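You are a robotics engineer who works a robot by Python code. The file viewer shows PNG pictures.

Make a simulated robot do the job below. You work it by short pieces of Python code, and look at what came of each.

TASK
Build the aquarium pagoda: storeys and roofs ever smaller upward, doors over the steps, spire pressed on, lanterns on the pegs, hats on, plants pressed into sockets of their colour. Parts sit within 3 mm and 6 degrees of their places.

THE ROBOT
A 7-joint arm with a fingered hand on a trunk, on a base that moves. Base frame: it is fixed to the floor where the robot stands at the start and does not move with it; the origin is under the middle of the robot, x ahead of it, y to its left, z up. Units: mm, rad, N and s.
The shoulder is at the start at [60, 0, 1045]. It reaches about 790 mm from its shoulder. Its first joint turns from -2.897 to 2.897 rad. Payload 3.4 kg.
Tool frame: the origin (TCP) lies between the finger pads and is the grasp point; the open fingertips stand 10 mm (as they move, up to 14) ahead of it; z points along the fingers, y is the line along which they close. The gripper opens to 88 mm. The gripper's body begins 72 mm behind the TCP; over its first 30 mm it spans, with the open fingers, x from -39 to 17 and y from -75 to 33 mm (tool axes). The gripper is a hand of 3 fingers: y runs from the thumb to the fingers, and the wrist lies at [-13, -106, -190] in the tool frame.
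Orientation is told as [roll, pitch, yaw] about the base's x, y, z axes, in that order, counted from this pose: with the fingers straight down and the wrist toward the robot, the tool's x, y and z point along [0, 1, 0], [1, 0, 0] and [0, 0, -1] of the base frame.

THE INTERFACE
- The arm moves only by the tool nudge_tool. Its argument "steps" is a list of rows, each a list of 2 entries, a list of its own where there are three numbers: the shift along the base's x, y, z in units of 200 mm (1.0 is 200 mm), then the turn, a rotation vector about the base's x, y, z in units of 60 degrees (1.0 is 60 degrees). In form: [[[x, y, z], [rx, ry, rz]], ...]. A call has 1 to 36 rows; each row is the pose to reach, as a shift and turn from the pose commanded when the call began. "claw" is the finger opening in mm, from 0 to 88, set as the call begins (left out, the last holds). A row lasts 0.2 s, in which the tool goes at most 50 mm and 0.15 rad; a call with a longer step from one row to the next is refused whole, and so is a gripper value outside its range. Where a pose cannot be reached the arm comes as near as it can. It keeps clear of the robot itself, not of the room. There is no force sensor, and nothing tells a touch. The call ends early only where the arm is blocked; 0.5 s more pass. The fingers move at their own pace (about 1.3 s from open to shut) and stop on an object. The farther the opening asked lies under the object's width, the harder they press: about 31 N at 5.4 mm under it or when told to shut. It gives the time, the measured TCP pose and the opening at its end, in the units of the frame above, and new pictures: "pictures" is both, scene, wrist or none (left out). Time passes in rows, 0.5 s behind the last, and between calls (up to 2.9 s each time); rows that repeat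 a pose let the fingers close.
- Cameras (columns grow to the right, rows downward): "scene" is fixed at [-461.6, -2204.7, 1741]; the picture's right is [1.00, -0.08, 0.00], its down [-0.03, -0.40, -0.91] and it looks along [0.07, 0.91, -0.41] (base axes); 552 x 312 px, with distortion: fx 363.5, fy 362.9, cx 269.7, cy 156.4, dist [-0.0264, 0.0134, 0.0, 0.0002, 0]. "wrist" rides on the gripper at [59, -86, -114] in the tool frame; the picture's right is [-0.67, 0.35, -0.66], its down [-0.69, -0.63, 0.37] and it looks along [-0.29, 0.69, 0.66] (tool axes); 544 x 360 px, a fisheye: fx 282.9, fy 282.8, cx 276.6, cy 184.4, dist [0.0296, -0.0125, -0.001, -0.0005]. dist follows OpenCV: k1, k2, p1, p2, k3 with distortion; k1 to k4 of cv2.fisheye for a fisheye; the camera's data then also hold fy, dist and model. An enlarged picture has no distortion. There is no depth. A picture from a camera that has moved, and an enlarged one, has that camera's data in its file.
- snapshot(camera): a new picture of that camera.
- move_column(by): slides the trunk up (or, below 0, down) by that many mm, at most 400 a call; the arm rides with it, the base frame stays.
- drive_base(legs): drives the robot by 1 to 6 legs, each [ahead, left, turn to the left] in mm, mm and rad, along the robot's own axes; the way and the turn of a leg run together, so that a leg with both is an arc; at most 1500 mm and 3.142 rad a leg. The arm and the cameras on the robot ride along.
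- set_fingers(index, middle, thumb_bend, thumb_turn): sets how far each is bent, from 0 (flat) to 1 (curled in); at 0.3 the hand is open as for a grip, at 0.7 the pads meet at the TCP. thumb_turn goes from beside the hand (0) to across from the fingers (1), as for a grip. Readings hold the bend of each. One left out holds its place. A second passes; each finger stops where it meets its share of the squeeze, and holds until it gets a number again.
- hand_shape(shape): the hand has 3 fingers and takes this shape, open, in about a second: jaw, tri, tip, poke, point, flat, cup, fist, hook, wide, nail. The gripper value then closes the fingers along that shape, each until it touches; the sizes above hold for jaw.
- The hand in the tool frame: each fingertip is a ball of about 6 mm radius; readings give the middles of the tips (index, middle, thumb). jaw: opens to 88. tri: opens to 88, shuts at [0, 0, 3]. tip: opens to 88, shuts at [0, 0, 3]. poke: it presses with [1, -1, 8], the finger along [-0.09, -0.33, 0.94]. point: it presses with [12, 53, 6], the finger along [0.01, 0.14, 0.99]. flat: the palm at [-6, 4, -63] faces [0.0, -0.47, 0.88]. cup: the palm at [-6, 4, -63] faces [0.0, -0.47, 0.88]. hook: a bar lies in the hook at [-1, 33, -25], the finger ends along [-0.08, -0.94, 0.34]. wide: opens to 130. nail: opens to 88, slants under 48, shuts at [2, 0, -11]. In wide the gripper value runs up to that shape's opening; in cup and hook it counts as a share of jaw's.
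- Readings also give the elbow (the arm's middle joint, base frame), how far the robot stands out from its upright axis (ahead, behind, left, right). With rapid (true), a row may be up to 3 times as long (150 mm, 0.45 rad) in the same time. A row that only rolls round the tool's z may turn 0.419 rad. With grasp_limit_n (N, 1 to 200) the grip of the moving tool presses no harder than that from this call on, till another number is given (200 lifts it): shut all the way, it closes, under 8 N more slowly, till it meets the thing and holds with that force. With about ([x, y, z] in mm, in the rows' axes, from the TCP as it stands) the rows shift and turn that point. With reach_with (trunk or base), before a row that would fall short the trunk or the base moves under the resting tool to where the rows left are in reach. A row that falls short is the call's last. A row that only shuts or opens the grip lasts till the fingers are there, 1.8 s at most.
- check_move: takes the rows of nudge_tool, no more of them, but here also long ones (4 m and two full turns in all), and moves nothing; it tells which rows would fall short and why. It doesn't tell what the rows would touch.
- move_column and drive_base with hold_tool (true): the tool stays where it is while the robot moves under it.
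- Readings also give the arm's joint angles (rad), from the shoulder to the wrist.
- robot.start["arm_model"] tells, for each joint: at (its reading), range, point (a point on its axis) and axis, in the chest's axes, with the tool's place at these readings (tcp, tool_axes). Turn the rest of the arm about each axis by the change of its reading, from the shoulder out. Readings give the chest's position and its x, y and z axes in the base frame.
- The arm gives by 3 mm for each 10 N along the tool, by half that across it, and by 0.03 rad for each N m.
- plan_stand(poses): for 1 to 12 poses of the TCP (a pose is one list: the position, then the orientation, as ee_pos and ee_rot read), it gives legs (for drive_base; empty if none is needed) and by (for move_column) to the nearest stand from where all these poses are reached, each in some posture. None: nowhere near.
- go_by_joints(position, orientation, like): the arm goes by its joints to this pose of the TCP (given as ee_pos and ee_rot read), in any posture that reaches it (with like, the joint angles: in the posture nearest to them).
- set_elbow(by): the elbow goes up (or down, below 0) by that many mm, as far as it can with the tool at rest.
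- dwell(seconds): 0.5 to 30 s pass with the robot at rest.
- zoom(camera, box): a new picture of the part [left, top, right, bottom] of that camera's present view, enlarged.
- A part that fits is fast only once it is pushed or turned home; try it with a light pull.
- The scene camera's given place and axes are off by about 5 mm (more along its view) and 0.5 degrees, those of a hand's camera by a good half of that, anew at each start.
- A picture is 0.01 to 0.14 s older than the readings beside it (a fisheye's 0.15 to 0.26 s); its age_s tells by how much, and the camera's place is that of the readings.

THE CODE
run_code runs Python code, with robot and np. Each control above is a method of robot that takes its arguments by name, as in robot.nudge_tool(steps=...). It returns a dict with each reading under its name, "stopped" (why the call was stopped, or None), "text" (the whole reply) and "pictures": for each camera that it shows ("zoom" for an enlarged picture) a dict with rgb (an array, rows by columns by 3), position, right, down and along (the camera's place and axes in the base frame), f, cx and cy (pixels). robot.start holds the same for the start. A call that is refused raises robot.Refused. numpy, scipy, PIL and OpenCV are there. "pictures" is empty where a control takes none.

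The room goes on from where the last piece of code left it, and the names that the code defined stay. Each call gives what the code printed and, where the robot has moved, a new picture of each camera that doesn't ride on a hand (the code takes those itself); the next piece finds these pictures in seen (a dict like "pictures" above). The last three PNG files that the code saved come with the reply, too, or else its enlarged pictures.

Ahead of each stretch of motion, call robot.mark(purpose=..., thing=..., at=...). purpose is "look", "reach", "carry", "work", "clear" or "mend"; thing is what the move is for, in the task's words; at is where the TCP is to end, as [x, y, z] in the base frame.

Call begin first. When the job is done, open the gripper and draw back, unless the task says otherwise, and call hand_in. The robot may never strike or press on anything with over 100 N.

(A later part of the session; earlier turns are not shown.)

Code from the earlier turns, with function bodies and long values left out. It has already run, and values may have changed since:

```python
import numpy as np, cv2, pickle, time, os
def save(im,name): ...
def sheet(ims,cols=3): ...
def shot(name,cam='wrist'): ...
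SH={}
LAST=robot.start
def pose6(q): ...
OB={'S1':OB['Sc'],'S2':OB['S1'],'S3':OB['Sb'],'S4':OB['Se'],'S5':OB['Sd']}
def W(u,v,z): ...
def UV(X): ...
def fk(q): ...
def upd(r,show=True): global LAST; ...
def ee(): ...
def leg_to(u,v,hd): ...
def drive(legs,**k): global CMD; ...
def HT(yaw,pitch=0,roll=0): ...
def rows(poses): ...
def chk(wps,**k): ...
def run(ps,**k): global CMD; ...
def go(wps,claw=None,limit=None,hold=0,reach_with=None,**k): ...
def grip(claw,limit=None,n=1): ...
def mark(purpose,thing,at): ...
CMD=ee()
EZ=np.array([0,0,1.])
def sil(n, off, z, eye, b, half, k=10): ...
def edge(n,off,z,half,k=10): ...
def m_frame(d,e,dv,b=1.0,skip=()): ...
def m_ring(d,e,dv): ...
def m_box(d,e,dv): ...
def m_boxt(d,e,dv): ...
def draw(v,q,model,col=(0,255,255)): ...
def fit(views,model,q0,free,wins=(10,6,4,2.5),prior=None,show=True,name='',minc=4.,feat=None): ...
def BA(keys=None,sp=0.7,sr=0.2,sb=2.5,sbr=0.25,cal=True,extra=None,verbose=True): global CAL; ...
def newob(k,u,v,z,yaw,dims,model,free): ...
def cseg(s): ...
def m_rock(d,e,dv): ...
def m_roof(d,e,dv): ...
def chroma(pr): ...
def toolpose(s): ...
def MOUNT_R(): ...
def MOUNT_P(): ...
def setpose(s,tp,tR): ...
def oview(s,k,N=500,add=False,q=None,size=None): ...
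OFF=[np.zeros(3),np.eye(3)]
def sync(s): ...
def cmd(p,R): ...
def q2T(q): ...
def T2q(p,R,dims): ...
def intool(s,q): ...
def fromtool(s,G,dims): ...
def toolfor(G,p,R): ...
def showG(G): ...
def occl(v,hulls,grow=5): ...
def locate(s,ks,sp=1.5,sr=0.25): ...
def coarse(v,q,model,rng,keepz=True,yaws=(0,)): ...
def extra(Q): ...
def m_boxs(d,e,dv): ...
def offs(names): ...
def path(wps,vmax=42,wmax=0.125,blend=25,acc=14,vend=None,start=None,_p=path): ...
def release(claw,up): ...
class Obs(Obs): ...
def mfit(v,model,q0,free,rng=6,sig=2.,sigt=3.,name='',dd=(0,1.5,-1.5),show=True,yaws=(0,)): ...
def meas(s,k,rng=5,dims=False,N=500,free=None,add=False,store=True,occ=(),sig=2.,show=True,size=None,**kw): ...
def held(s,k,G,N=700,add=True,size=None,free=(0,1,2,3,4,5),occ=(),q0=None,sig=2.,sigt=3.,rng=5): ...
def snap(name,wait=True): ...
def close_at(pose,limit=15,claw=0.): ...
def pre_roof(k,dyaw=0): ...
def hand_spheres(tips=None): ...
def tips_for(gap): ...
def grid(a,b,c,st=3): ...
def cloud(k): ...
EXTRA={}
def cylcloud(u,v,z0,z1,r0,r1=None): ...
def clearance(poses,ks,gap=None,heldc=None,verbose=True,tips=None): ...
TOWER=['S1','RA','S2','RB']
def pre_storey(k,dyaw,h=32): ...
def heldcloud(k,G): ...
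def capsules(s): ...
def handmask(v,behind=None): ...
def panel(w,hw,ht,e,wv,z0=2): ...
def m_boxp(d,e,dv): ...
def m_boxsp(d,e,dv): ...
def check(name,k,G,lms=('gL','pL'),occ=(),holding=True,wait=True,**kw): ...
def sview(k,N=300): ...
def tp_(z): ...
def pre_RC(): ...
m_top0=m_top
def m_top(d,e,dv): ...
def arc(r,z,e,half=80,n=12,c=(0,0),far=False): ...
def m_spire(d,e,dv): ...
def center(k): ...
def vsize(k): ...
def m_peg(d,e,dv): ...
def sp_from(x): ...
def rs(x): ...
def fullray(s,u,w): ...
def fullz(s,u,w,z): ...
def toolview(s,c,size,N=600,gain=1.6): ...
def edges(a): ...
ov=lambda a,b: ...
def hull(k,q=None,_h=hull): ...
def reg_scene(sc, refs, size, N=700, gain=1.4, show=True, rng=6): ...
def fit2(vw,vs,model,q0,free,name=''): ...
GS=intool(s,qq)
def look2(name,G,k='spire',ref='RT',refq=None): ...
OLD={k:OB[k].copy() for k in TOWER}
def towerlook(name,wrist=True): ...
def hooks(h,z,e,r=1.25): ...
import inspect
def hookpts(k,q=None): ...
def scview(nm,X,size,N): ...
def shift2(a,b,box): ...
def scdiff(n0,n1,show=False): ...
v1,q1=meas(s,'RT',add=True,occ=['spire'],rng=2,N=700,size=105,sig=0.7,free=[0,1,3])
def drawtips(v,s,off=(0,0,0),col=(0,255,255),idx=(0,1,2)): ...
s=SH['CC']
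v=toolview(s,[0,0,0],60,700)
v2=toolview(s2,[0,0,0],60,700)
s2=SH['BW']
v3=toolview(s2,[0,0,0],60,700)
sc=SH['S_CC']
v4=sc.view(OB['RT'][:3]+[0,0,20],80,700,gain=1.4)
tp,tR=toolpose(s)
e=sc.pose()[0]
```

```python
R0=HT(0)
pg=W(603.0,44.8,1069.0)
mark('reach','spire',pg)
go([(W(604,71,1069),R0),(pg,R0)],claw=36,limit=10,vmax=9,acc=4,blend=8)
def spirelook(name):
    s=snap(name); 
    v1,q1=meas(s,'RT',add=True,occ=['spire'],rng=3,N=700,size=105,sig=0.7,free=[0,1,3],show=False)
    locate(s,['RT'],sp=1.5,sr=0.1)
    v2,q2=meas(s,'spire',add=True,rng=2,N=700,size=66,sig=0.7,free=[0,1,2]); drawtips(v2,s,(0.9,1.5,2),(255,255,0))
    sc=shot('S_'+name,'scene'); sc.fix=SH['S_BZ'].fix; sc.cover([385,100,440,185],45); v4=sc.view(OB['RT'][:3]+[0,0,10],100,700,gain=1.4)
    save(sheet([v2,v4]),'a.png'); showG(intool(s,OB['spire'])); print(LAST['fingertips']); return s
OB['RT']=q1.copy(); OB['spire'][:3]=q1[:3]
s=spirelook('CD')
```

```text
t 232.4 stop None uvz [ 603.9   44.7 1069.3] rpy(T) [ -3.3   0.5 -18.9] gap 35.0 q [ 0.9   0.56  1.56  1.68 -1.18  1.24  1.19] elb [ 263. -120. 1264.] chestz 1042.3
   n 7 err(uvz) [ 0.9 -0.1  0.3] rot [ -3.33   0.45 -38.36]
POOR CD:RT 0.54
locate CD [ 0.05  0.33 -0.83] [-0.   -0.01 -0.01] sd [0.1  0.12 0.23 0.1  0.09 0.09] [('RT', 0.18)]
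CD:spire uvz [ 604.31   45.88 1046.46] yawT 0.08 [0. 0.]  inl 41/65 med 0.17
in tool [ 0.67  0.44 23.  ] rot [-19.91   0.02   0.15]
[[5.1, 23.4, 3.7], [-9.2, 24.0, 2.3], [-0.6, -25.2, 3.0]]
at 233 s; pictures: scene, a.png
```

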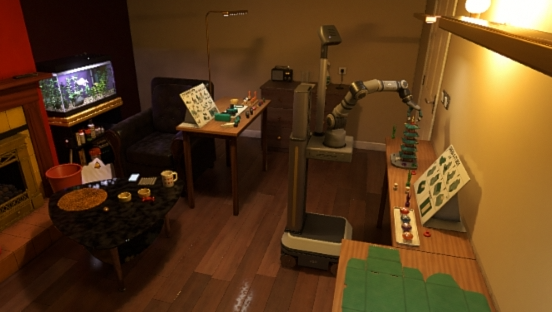

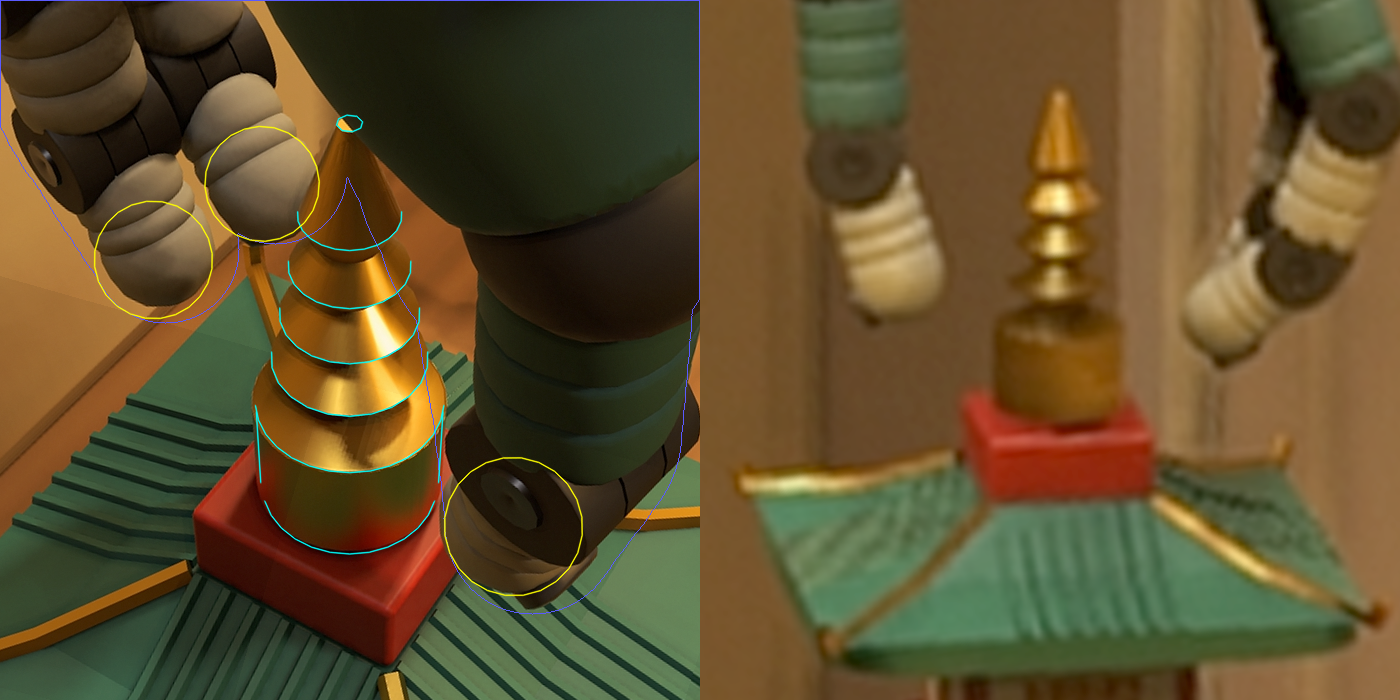

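```python
import types
used={}
for n,f in list(globals().items()):
    if isinstance(f,types.FunctionType):
        def walk(c):
            for x in c.co_names: yield x
            for k in c.co_consts:
                if isinstance(k,types.CodeType): yield from walk(k)
        for x in walk(f.__code__):
            if x in globals() and not isinstance(globals()[x],(types.FunctionType,types.ModuleType,type)): used.setdefault(x,[]).append(n)
for k,v in used.items(): print(k,v[:6])
R0=np.array([[0,1,0],[1,0,0],[0,0,-1.]])
print(HT(0)); print(ee()); print(CMD)
s=SH['CD']; tp,tR=toolpose(s)
for z in (13,17.5,22): print(z,(tR.T@(OB['RT'][:3]+[0,0,z]-tp)).round(2))
```

```text
robot ['Z', 'shot', 'drive', 'chk', 'run', 'mark']
PICS ['Z']
R0 ['rpy2R', 'R2rpy', 'TR', 'BA', 'showG', 'sp_from']
LAST ['shot', 'upd', 'ee', 'leg_to', 'f', 'release']
SH ['shot', 'BA', 'BA', 'offs', 'towerlook', 'scview']
im ['find_edges', 'coarse', 'handmask', 'occl', 'sview', 'shift2']
NRM ['box_segs', 'face', 'm_frame', 'm_roof', 'panel', 'm_top0']
x ['fit', 'BA', 'locate', 'reg_scene', 'shift2']
TY ['fit', 'W', 'UV', 'upd', 'leg_to', 'drive']
OB ['faces', 'center', 'vsize', 'meas', 'BA', 'BA']
JP ['fk']
JA ['fk']
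Q0 ['fk']
T0 ['fk']
TR0 ['fk']
JR ['ik', 'scan']
LOG ['upd']
CMD ['drive', 'rows', 'run', 'grip', 'sync', 'snap']
EZ ['sil', 'edge', 'm_frame', 'm_roof', 'panel', 'm_top0']
s ['draw', 'coarse', 'handmask', 'occl', 'mfit', 'rs']
SIZES ['center', 'vsize']
FREE ['meas', 'BA', 'BA', 'newob']
MODEL ['meas', 'newob', 'held', 'look2']
obs ['meas', 'mfit']
OBS ['meas', 'BA', 'BA', 'locate', 'locate', 'locate']
STAND ['BA', 'BA', 'snap']
CAL ['BA', 'MOUNT_R', 'MOUNT_P']
d ['BA']
p0 ['BA']
REF ['BA']
MR0 ['MOUNT_R', 'MOUNT_P']
MP0 ['MOUNT_P']
OFF ['sync', 'cmd', 'check', 'look2']
CURSTAND ['snap']
HULLS ['hull']
PLACED ['extra']
GS ['tp_']
AX ['tp_']
Rt_ ['tp_']
CAMT ['hand_spheres']
EXTRA ['clearance']
WALL ['clearance']
SC ['sview']
pts ['rs']
v ['rs']
tR ['sp_from']
tp ['sp_from']
SFIX ['look2']
OLD ['towerlook', 'hookpts', 'scdiff']
RTv ['towerlook']
[[ 0.33  0.94  0.  ]
 [ 0.94 -0.33  0.  ]
 [ 0.    0.   -1.  ]]
(array([ 584.2, -159.6, 1069.3]), array([[ 0.62,  0.78, -0.04],
       [ 0.78, -0.62, -0.04],
       [-0.06, -0.01, -1.  ]]))
(array([ 583.37, -159.06, 1069.  ]), array([[ 0.62,  0.78, -0.04],
       [ 0.78, -0.63, -0.04],
       [-0.06, -0.01, -1.  ]]))
13 [-0.05  0.33 10.02]
17.5 [-0.3   0.3   5.53]
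22 [-0.55  0.26  1.04]
at 233 s; pictures: none, as the robot has not moved
```

```python
mark('work','spire',CMD[0])
grip(9,10)
s=spirelook('CE')
scdiff('S_CC','S_CE')
```

```text
t 234.5 stop None uvz [ 604.    44.6 1069.3] rpy(T) [ -3.3   0.5 -18.9] gap 11.8 q [ 0.9   0.56  1.56  1.68 -1.18  1.24  1.19] elb [ 263. -120. 1264.] chestz 1042.3
   n 1 err(uvz) [ 1.  -0.2  0.3] rot [-0.11 -0.14  0.35]
   tips [[4.3, 12.1, 2.9], [-9.5, 11.5, 1.6], [0.1, -10.7, 1.9]] bend [0.66, 0.67, 0.65, 1.0]
POOR CE:RT 0.54
locate CE [-1.37  0.79 -0.7 ] [-0.01 -0.02 -0.01] sd [0.09 0.1  0.2  0.09 0.08 0.08] [('RT', 0.18)]
CE:spire uvz [ 603.42   47.7  1050.51] yawT 0.08 [0. 0.]  inl 16/25 med 0.27
in tool [ 0.7   1.92 23.23] rot [18.86  2.86 -1.46]
[[4.3, 10.9, 2.1], [-10.1, 10.1, 3.1], [0.1, -10.7, 1.9]]
RT shift mm (right, down) [1.33 0.1 ] err 0.116
RC shift mm (right, down) [ 0.05 -0.  ] err 0.033
RD shift mm (right, down) [ 0.06 -0.01] err 0.034
RB shift mm (right, down) [ 0.02 -0.02] err 0.030
RA shift mm (right, down) [-0.02 -0.02] err 0.022
F shift mm (right, down) [-0.05  0.03] err 0.004
view dir uvz [ 0.13  0.94 -0.33]
at 235 s; pictures: scene, a.png
```

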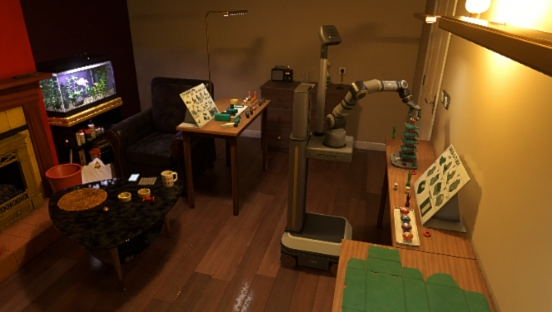

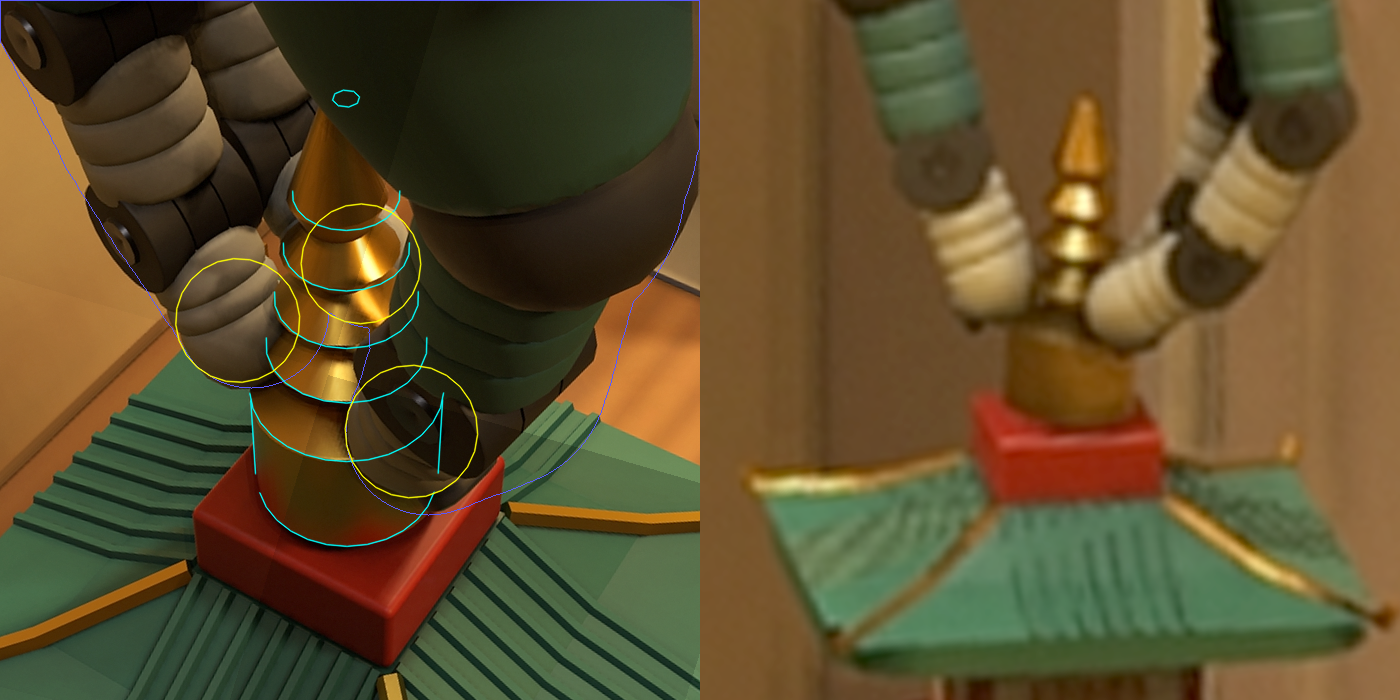

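```python
pg,Rg=CMD
mark('work','spire',pg-[0,0,5])
run([(pg-[0,0,d],Rg) for d in (1.2,2.5,3.8,5)])
def scz(name,X,size=100,N=700,cover=False):
    sc=shot('S_'+name,'scene'); sc.fix=SH['S_BZ'].fix
    if cover: sc.cover([385,100,440,185],45)
    else: sc.add(X,size*1.1)
    return sc.view(X,size,N,gain=1.4)
s=snap('CF'); s.add(OB['RT'][:3]+[0,0,15],80); v1=s.view(OB['RT'][:3]+[0,0,20],66,700,gain=1.4); drawtips(v1,s,(0.9,1.5,2),(255,255,0))
v2=scz('CF',OB['RT'][:3]+[0,0,10],cover=True); save(sheet([v1,v2]),'a.png'); print(LAST['fingertips'])
scdiff('S_CE','S_CF')
```

```text
t 236.4 stop None uvz [ 604.8   45.5 1065.4] rpy(T) [ -3.1   0.2 -18.9] gap 9.0 q [ 0.9   0.56  1.55  1.7  -1.18  1.22  1.2 ] elb [ 262. -121. 1262.] chestz 1042.4
   n 4 err(uvz) [1.8 0.7 1.4] rot [-0.04 -0.47  0.35]
[[5.5, 9.8, 3.3], [-9.5, 8.9, 2.9], [0.4, -11.7, 3.4]]
RT shift mm (right, down) [-0.03  0.55] err 0.052
RC shift mm (right, down) [-0.15  0.42] err 0.035
RD shift mm (right, down) [-0.08  0.26] err 0.026
RB shift mm (right, down) [-0.05  0.14] err 0.017
RA shift mm (right, down) [-0.05  0.06] err 0.007
F shift mm (right, down) [0.02 0.01] err 0.003
view dir uvz [ 0.13  0.94 -0.33]
at 237 s; pictures: scene, a.png
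```

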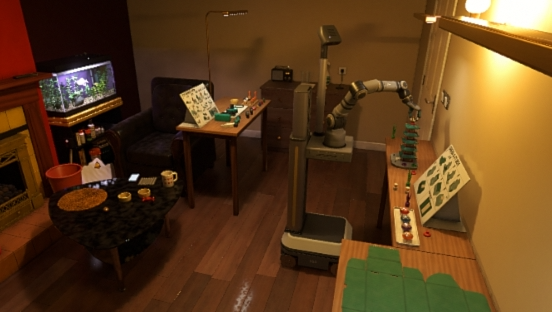

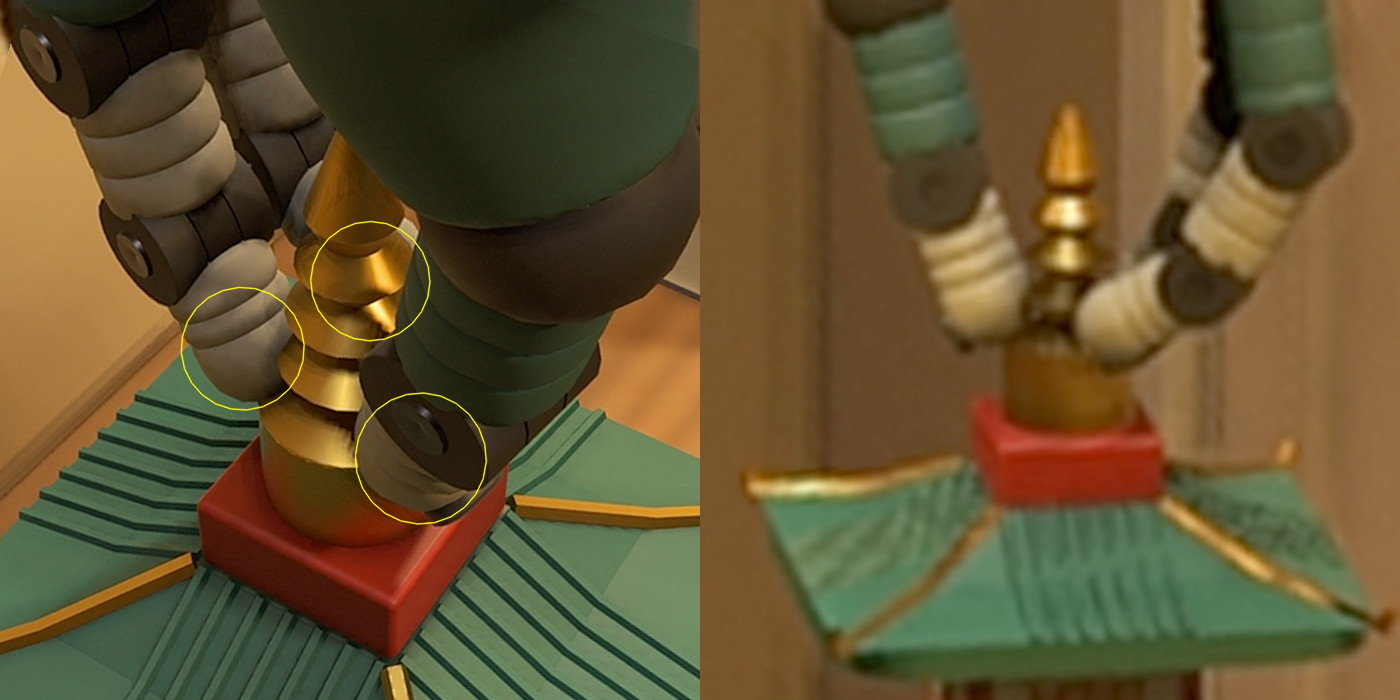

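```python
def spirefit(name,rtq):
    s=SH[name]; sc=SH['S_'+name]
    OB['RT']=rtq.copy(); OB['spire'][:3]=rtq[:3]; OB['spire'][4:6]=0
    vr,qr=meas(s,'RT',add=True,occ=['spire'],rng=3,N=700,size=105,sig=0.7,free=[0,1,2,3],show=False)
    locate(s,['RT'],sp=1.5,sr=0.1)
    f0=sc.fix; reg_scene(sc,[(rtq,m_top0)],110)
    vs_=sc.view(rtq[:3]+[0,0,20],80,700,gain=1.4); vs_.mask=np.zeros((700,700),bool); draw(vs_,rtq,m_top0,(255,255,0))
    vw=oview(s,'spire',700,size=66,add=True); vw.mask=np.zeros((700,700),bool); draw(vw,rtq,m_top0,(255,255,0))
    q=fit2(vw,vs_,m_spire,OB['spire'].copy(),[0,1,2,4,5],name); print('from seat',UV(q[:3]-rtq[:3]).round(2)); sc.fix=f0
    save(sheet([vw,vs_]),'a.png'); return q
rtq=OB['RT'].copy(); rtq[:3]+=W(1.3,0,0)-W(0,0,0)
q=spirefit('CF',rtq)
```

```text
locate CF [ 1.55  0.8  -0.91] [ 0.03 -0.07 -0.07] sd [0.07 0.08 0.15 0.09 0.08 0.08] [('RT', 0.3)]
scene reg med 0.40 n 43
CF uvz [ 606.48   45.43 1044.57] tilt [ 0.33 -0.28] [('52/90', 0.4), ('41/90', 0.6)]
from seat [ 0.35  0.39 -0.77]
at 237 s; pictures: a.png
```

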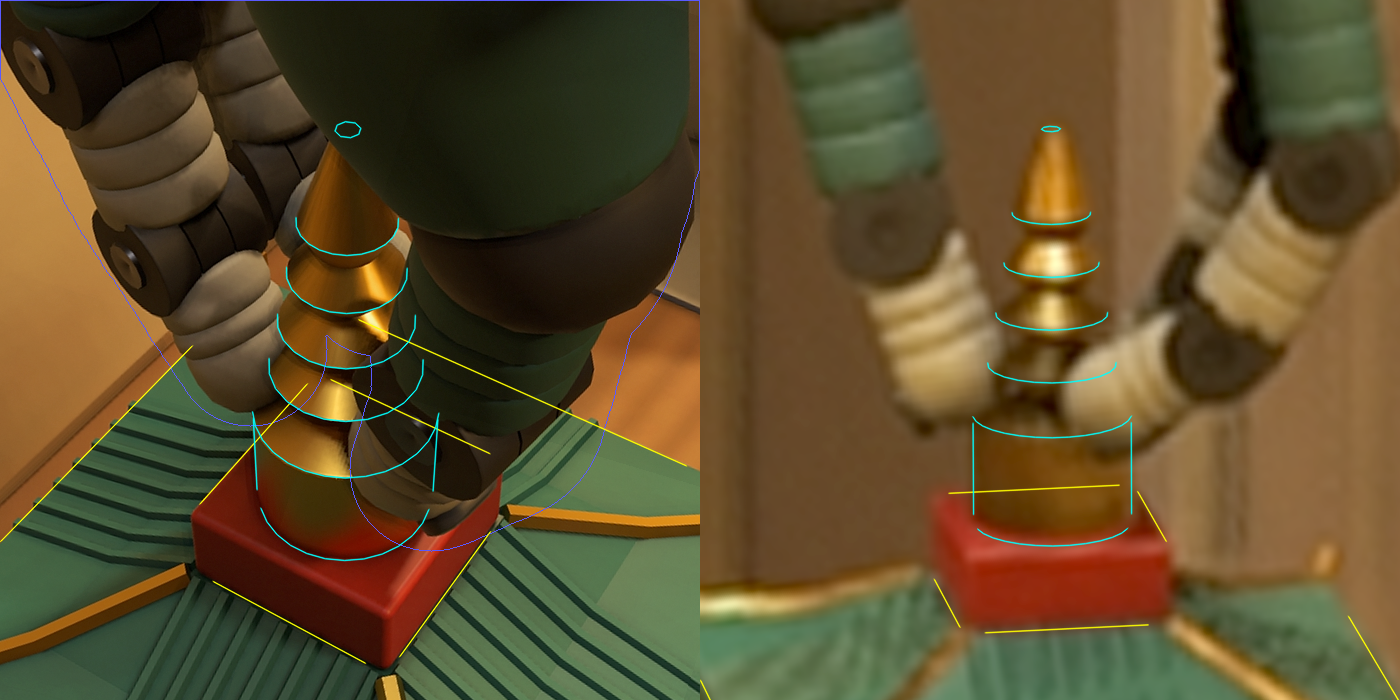

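```python
mark('work','spire',pg-[0,0,9])
run([(pg-[0,0,d],Rg) for d in (6.3,7.7,9)])
s=snap('CG'); v2=scz('CG',OB['RT'][:3]+[0,0,10],cover=True); print(LAST['fingertips'],UV(np.array(LAST['ee_pos'])-CMD[0]))
scdiff('S_CF','S_CG')
q=spirefit('CG',rtq)
```

```text
t 238.1 stop None uvz [ 604.    44.8 1065.4] rpy(T) [ -3.3   0.2 -19.4] gap 9.7 q [ 0.89  0.56  1.54  1.7  -1.19  1.23  1.2 ] elb [ 264. -117. 1261.] chestz 1042.9
   n 3 err(uvz) [ 1.  -0.   5.4] rot [-0.24 -0.34 -0.16]
[[5.0, 8.7, 3.0], [-8.8, 10.0, 2.5], [-0.2, -12.0, 2.2]] [0.73 0.42 5.3 ]
RT shift mm (right, down) [-0.44  0.29] err 0.039
RC shift mm (right, down) [-0.21  0.12] err 0.026
RD shift mm (right, down) [-0.17  0.11] err 0.028
RB shift mm (right, down) [-0.08  0.03] err 0.015
RA shift mm (right, down) [-0.03  0.02] err 0.006
F shift mm (right, down) [ 0.02 -0.03] err 0.004
view dir uvz [ 0.13  0.94 -0.33]
locate CG [ 0.79 -0.02 -0.13] [-0.01 -0.06 -0.07] sd [0.06 0.11 0.2  0.1  0.09 0.09] [('RT', 0.31)]
scene reg med 0.49 n 48
CG uvz [ 606.3    45.41 1044.3 ] tilt [-0.12 -0.65] [('50/90', 0.39), ('32/90', 0.86)]
from seat [ 0.17  0.37 -1.04]
at 239 s; pictures: scene, a.png
```

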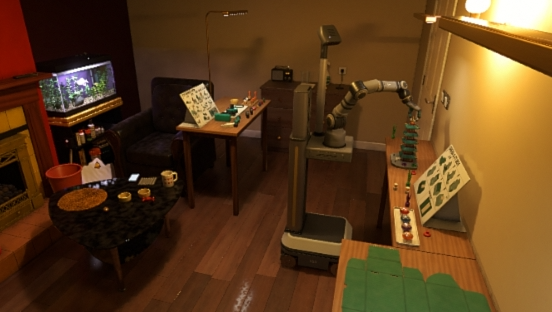

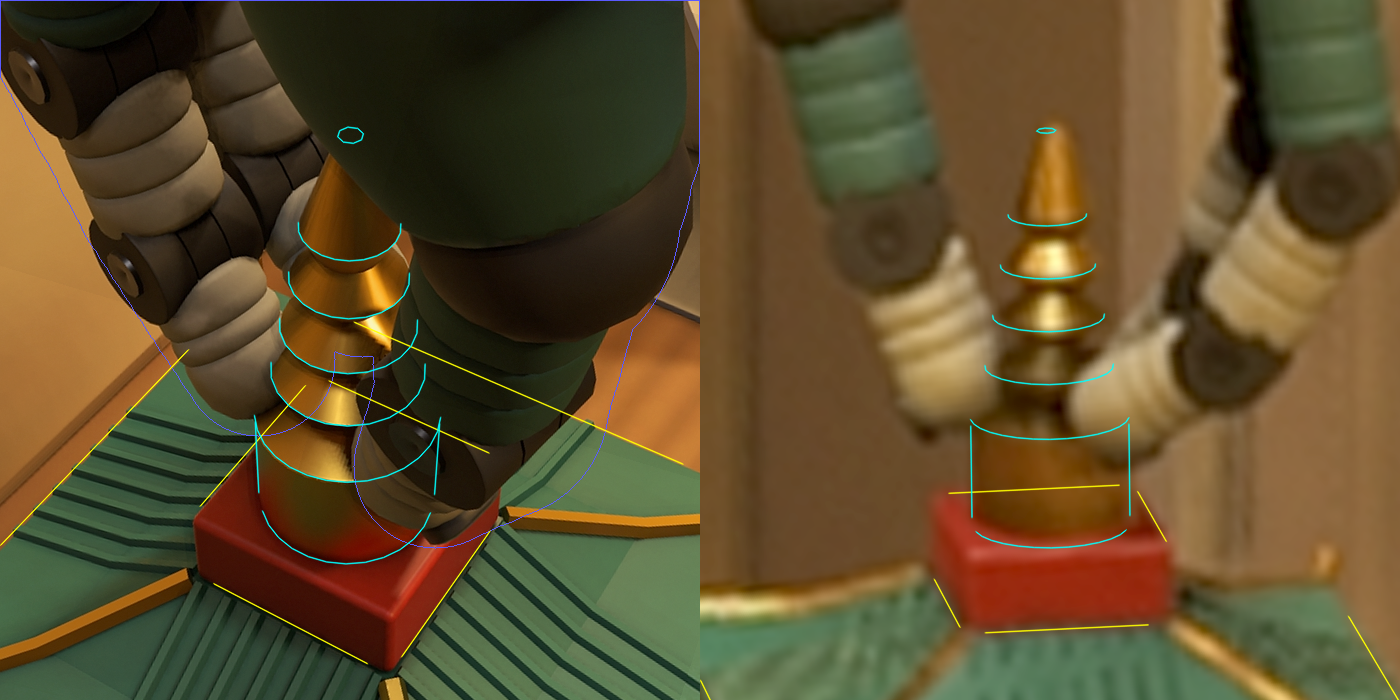

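```python
mark('work','spire',pg+[0,0,1])
run([(pg+[0,0,d],Rg) for d in (-6.5,-4,-2,-0.5,1)])
s=snap('CH'); v2=scz('CH',OB['RT'][:3]+[0,0,10],cover=True); print(LAST['fingertips'],UV(np.array(LAST['ee_pos'])-CMD[0]))
scdiff('S_CE','S_CH')
q=spirefit('CH',rtq)
save(sheet([scview('S_CC',OB['RT'][:3]+[0,0,-5],120,700),scview('S_CH',OB['RT'][:3]+[0,0,-5],120,700)]),'b.png')
```

```text
t 240.2 stop None uvz [ 604.    45.  1069.7] rpy(T) [ -3.4   0.5 -19.4] gap 9.7 q [ 0.89  0.56  1.55  1.68 -1.17  1.24  1.19] elb [ 263. -117. 1268.] chestz 1043.4
   n 5 err(uvz) [ 1.   0.2 -0.3] rot [-0.25 -0.03 -0.16]
[[4.7, 10.2, 3.8], [-8.8, 10.0, 2.5], [0.0, -11.1, 2.9]] [ 0.99  0.3  -0.4 ]
RT shift mm (right, down) [-2.36 -1.13] err 0.172
RC shift mm (right, down) [-0.54 -0.03] err 0.032
RD shift mm (right, down) [-0.36 -0.05] err 0.045
RB shift mm (right, down) [-0.18 -0.02] err 0.018
RA shift mm (right, down) [-0.07 -0.01] err 0.006
F shift mm (right, down) [-0.05 -0.03] err 0.005
view dir uvz [ 0.13  0.94 -0.33]
POOR CH:RT 0.57
locate CH [ 2.38  1.51 -1.07] [-0.04 -0.01  0.02] sd [0.09 0.1  0.19 0.1  0.09 0.09] [('RT', 0.52)]
scene reg med 0.87 n 36
CH uvz [ 606.45   45.97 1046.65] tilt [1.57 1.89] [('44/90', 0.27), ('16/90', 0.39)]
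from seat [0.33 0.92 1.31]
at 241 s; pictures: scene, a.png, b.png
```

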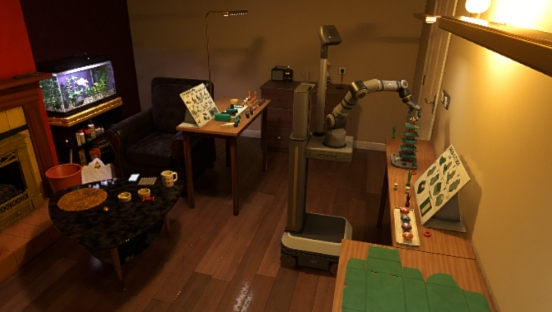

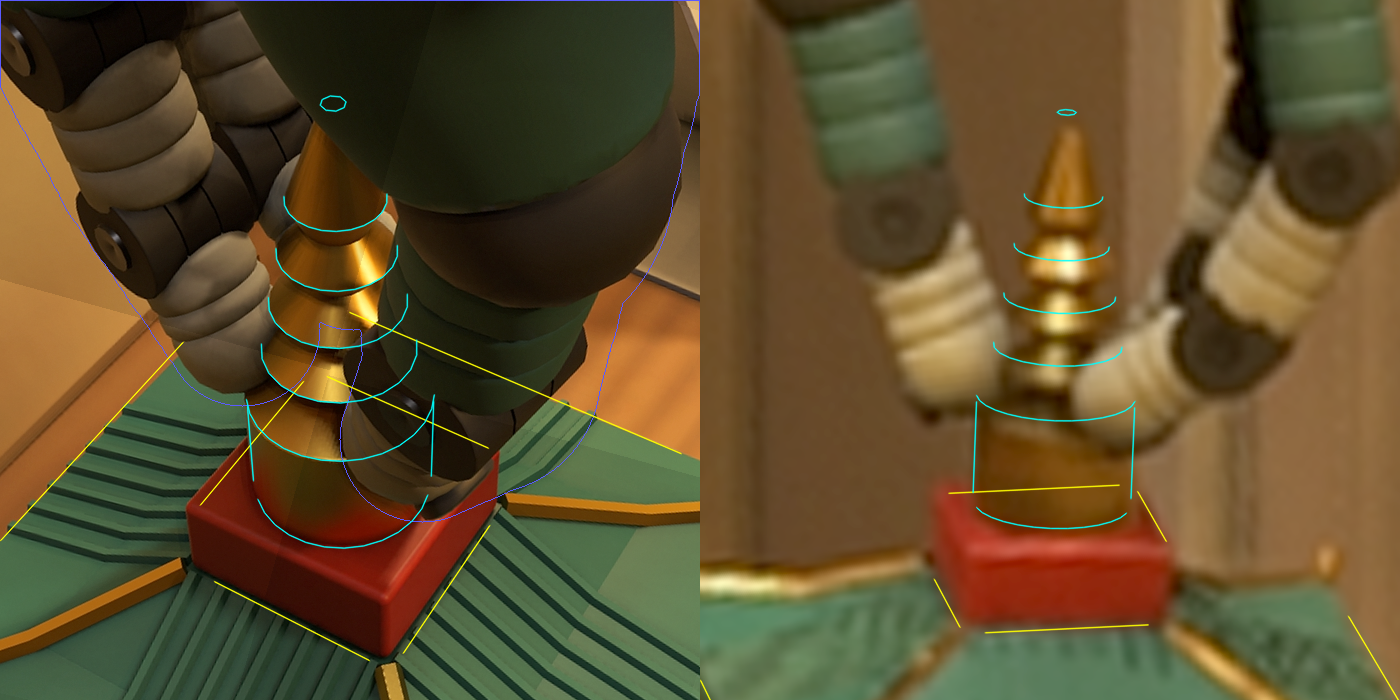

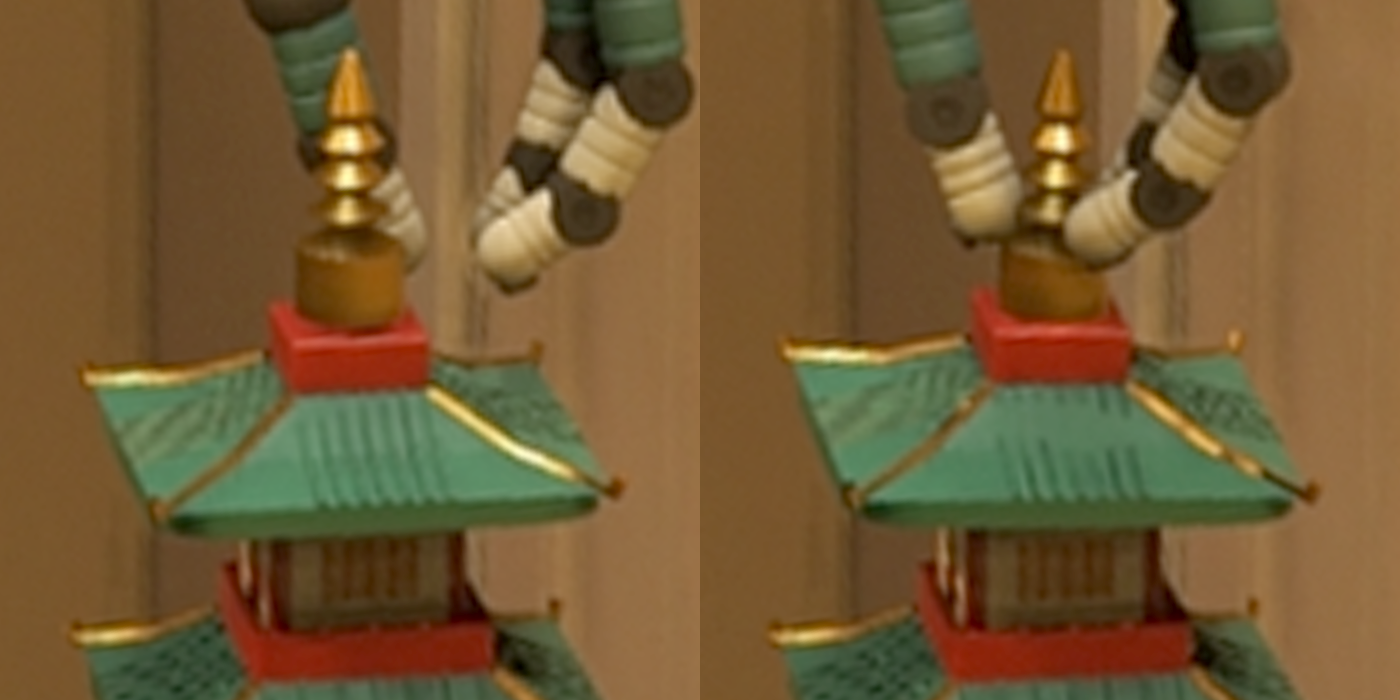

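```python
dW=lambda u,v,z=0: W(u,v,z)-W(0,0,0)
p1=pg+dW(1.8,0.6,-3.2)
mark('work','spire',p1)
run([(pg+dW(0.9,0.3,0.3),Rg),(pg+dW(1.6,0.6,-1.2),Rg),(p1,Rg)])
mark('clear','spire',p1+[0,0,45])
release(34,0.5)
s=snap('CI'); v2=scz('CI',OB['RT'][:3]+[0,0,10],cover=True); print(LAST['fingertips'])
scdiff('S_CC','S_CI')
q=spirefit('CI',rtq)
save(sheet([scview('S_CC',OB['RT'][:3]+[0,0,-5],120,700),scview('S_CI',OB['RT'][:3]+[0,0,-5],120,700)]),'b.png')
```

```text
t 241.7 stop None uvz [ 605.7   46.1 1067.3] rpy(T) [ -3.3   0.5 -19.5] gap 6.0 q [ 0.88  0.56  1.54  1.68 -1.18  1.23  1.19] elb [ 264. -117. 1267.] chestz 1043.5
   n 3 err(uvz) [0.9 0.7 1.5] rot [-0.16 -0.12 -0.22]
t 243.6 stop None uvz [ 605.4   46.  1064.9] rpy(T) [ -3.4   0.6 -19.4] gap 34.0 q [ 0.88  0.56  1.53  1.68 -1.18  1.23  1.2 ] elb [ 264. -117. 1267.] chestz 1043.4
   n 4 err(uvz) [ 0.6  0.6 -1.4] rot [-0.23  0.02 -0.16]
[[5.3, 22.1, 3.6], [-10.2, 23.6, 2.6], [0.3, -24.6, 3.3]]
RT shift mm (right, down) [0.45 0.28] err 0.151
RC shift mm (right, down) [-0.04  0.  ] err 0.041
RD shift mm (right, down) [-0.08 -0.05] err 0.059
RB shift mm (right, down) [-0.07 -0.03] err 0.043
RA shift mm (right, down) [-0.04 -0.03] err 0.025
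F shift mm (right, down) [-0.05  0.02] err 0.004
view dir uvz [ 0.13  0.94 -0.33]
locate CI [ 1.62 -0.5  -0.51] [ 0.   -0.01 -0.05] sd [0.07 0.09 0.16 0.1  0.09 0.08] [('RT', 0.23)]
scene reg med 0.51 n 48
CI uvz [ 606.22   43.85 1044.91] tilt [ 0.19 -0.64] [('65/90', 0.41), ('55/90', 0.66)]
from seat [ 0.09 -1.19 -0.43]
at 244 s; pictures: scene, a.png, b.png
```

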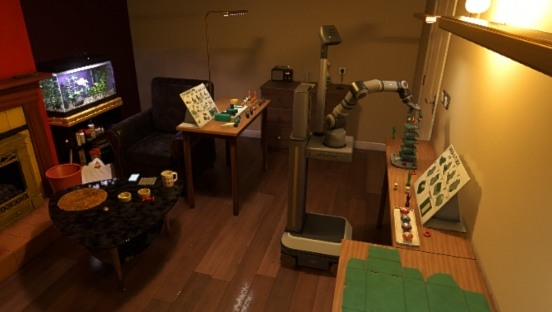

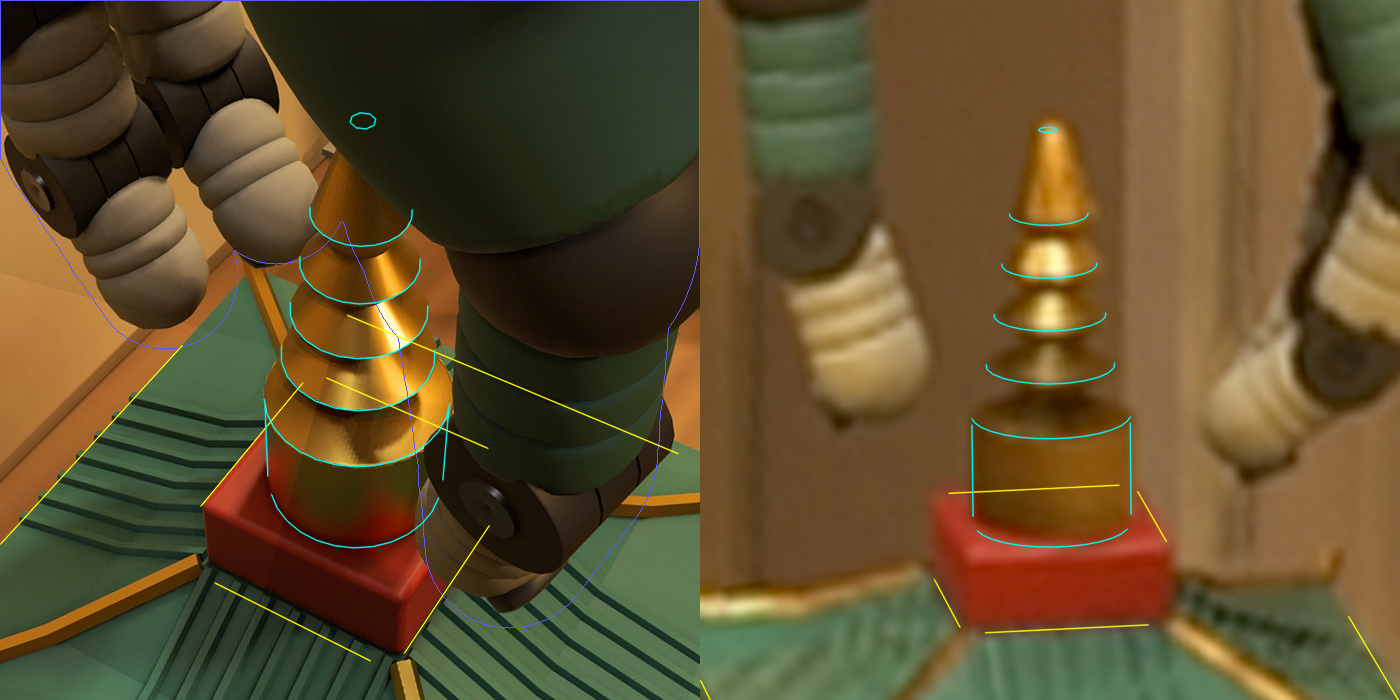

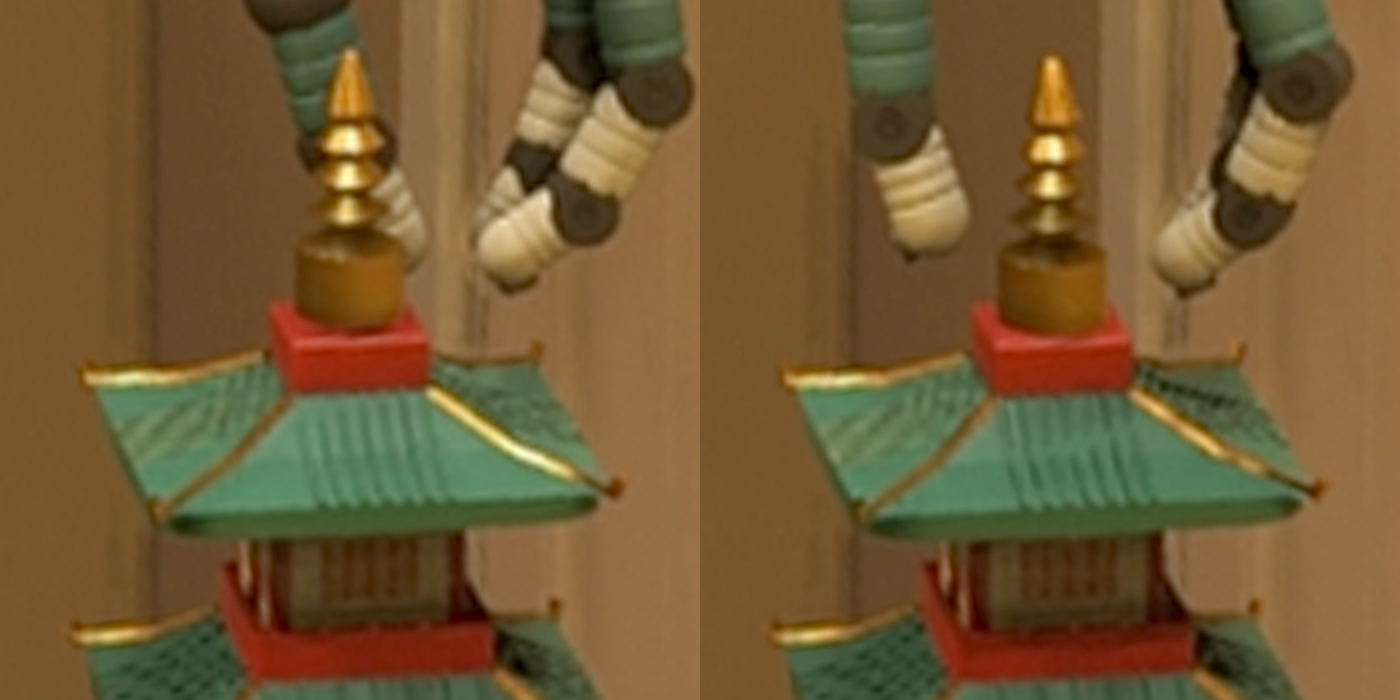

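```python
NOW={k:OLD[k].copy() for k in OLD}
for k,d_ in dict(RA=(-.4,-.4),S2=(-.8,-.9),RB=(-1.1,-1.3),S3=(-2,-1.8),RD=(-2.9,-2.3),S4=(-3.6,-2.7),RC=(-4.2,-3.1),S5=(-4.5,-3),RT=(-3.9,-4.2)).items(): NOW[k][:3]+=dW(*d_)
for k in NOW: OB[k]=NOW[k].copy()
OB['spire'][:3]=OB['RT'][:3]-[0,0,0.7]; OB['spire'][4:6]=0
print(type(EXTRA),EXTRA.keys())
EXTRA['tip']=np.vstack([cylcloud(605.2,44.3,1045,1058,9),cylcloud(605.2,44.3,1058,1092,8,2)])
print(UV(HT(0,45)[:,2]),UV(HT(45,45)[:,2]),UV(HT(0,0,20)[:,2]))
def corner(k,sx,sy,z=-19.5):
    q=OB[k]; p,R=pose6(q); return p+R@np.array([sx*q[9]/2,sy*q[9]/2,z])
cn=corner('RD',-1,-1); print(UV(cn))
sg=1 if UV(HT(0,45)[:,2])[0]>0 else -1
Rp=HT(45,sg*45); TIPM=np.array([-1.5,24.3,5.0]); dg=dW(1,1)/2**.5
def pushpose(back): return (cn-dg*back+[0,0,0.5]-Rp@TIPM+dW(-0.9,-0.5,0.8),Rp)
p_,R_=CMD
wps=[(p_+dW(-12,-34,6),R_),(W(560,-35,1060),HT(0,sg*10)),(W(520,-45,975),HT(32,sg*36)),pushpose(22),pushpose(9)]
ps=path(wps,vmax=30,blend=20); print(len(ps))
clearance(ps,TOWER+['tip','board','gplant','hat1'],gap=34)
chk(wps)
```

```text
<class 'dict'> dict_keys(['board', 'gplant', 'pplantB', 'pplantF', 'eggs', 'hat1', 'gplantL', 'peg'])
[ 0.71  0.   -0.71] [ 0.5   0.5  -0.71] [ 0.    0.34 -0.94]
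[562.79   0.32 929.67]
15
clear: {'RD': (5.8, 'finger', 14), 'tip': (10.1, 'finger', 0), 'RT': (14.8, 'finger', 0), 'RC': (21.3, 'finger', 14), 'RB': (33.8, 'finger', 14), 'S5': (34.0, 'finger', 0), 'S3': (39.9, 'finger', 14), 'S4': (42.6, 'finger', 14)}
16 rows: every row is in reach
fingertips at the last pose, as now bent (base frame): [[517.0, -187.0, 931.0], [524.0, -200.0, 931.0], [489.0, -205.0, 898.0]]
at 244 s; pictures: scene
```

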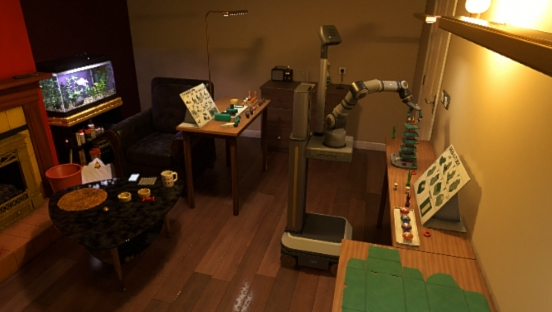

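```python
mark('mend','roofs',wps[-1][0])
go(wps,vmax=28,blend=20,acc=8)
s=snap('CJ'); s.cover([60,60,480,360],115)
v1=s.view(cn,70,700,gain=1.5); drawtips(v1,s,(0.9,1.5,2),(255,255,0)); draw(v1,OB['RD'],m_roof)
v2=scz('CJ',cn,100,cover=True)
v3=s.view(W(606,46,930),300,700,gain=1.5)
for k in ('RA','RB','RD','RC'): draw(v3,OB[k],m_roof)
save(sheet([v1,v2,v3],cols=2),'a.png'); print(LAST['fingertips'])
```

```text
t 247.8 stop None uvz [540.6 -18.2 916.2] rpy(T) [  0.1 -44.9  44.8] gap 34.0 q [ 1.89  1.93  1.43  2.3  -1.02  0.45 -0.92] elb [ 110. -274.  945.] chestz 1041.5
   n 16 err(uvz) [ 0.8  1.9 -1.1] rot [-0.04  0.15 -0.15]
[[5.3, 22.1, 3.6], [-10.2, 23.6, 2.6], [0.3, -24.6, 3.3]]
at 248 s; pictures: scene, a.png
```

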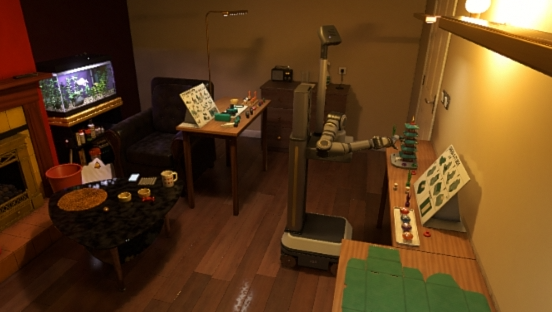

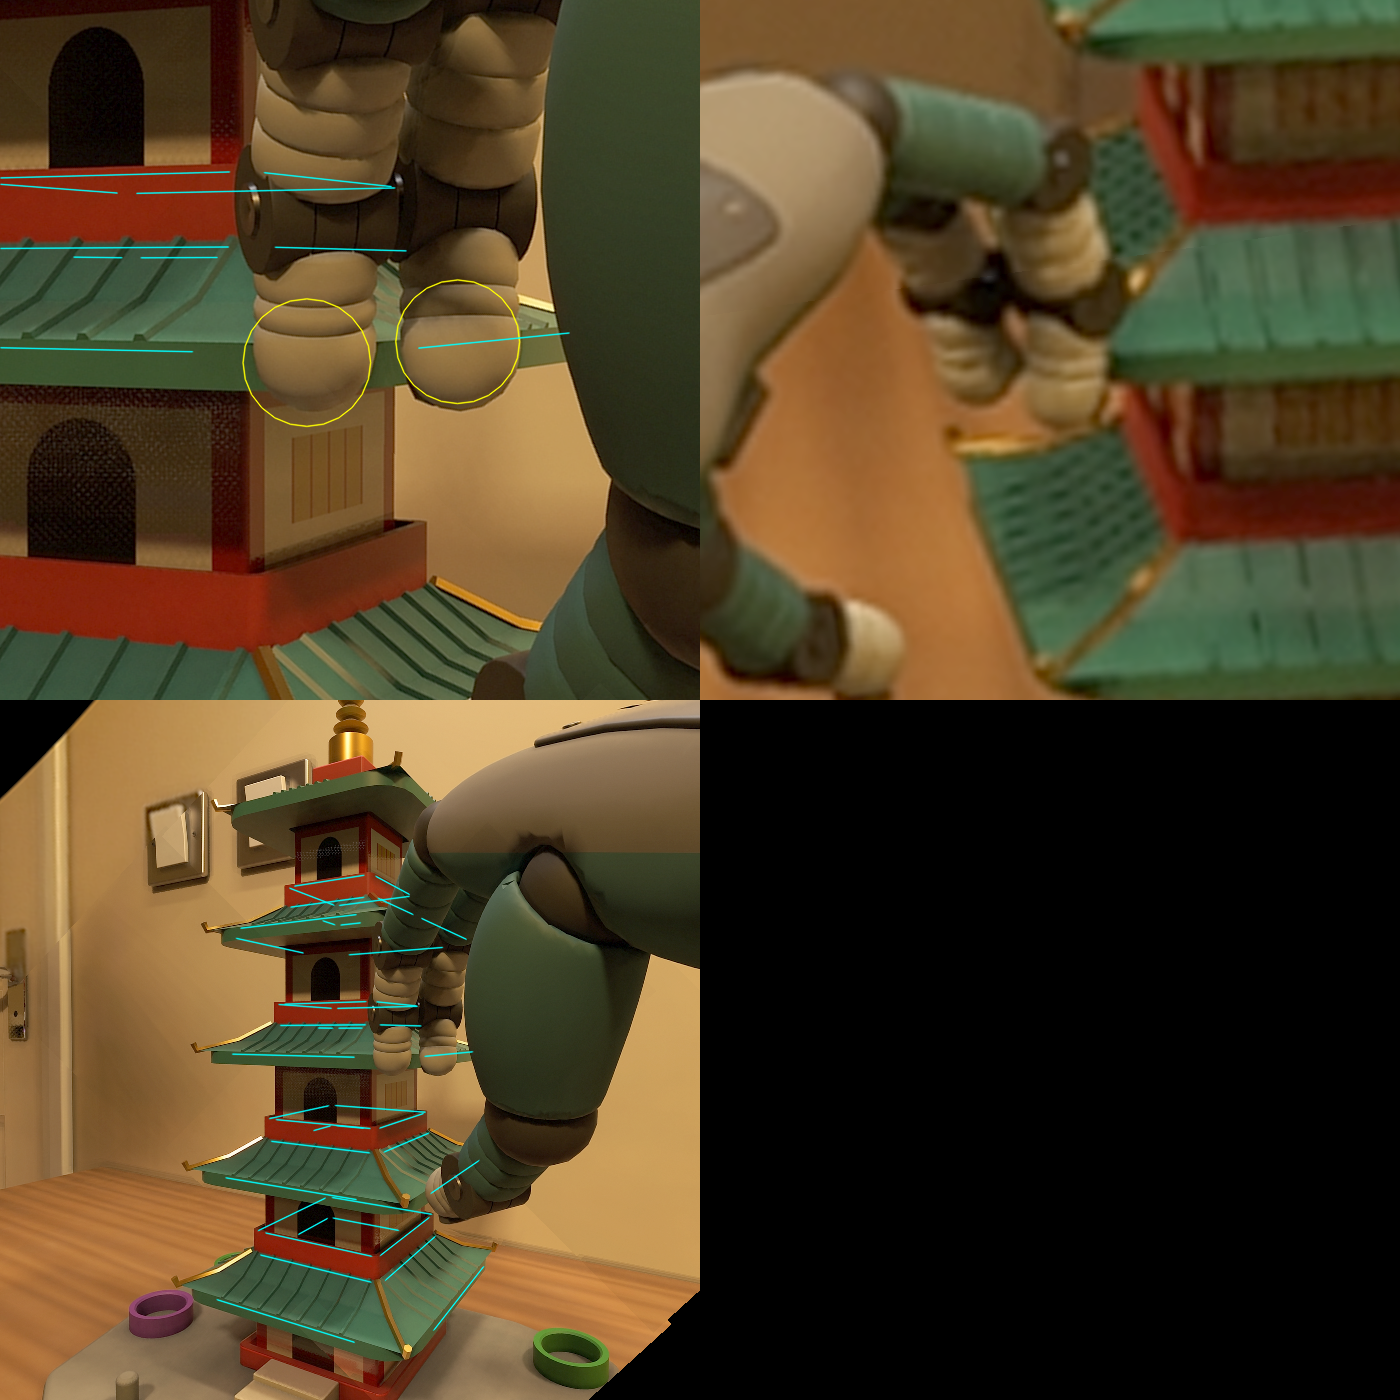

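```python
s=SH['CJ']
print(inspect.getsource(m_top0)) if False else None
vs=[]
for l in ('pL','gR','pR','kL','kR'):
    try:
        v,q=meas(s,l,add=True,rng=4,N=400,free=[0,1,2],sig=1.); vs.append(v)
    except Exception as e: print(l,e)
save(sheet(vs),'a.png')
```

```text
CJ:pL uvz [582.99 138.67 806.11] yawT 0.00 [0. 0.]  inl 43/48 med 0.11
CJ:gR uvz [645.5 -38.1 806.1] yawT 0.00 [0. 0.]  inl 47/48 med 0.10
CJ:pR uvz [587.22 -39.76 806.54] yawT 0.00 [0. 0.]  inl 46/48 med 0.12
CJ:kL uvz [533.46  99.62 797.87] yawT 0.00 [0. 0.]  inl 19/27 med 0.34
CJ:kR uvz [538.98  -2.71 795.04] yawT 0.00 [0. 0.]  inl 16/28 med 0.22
at 248 s; pictures: a.png
```

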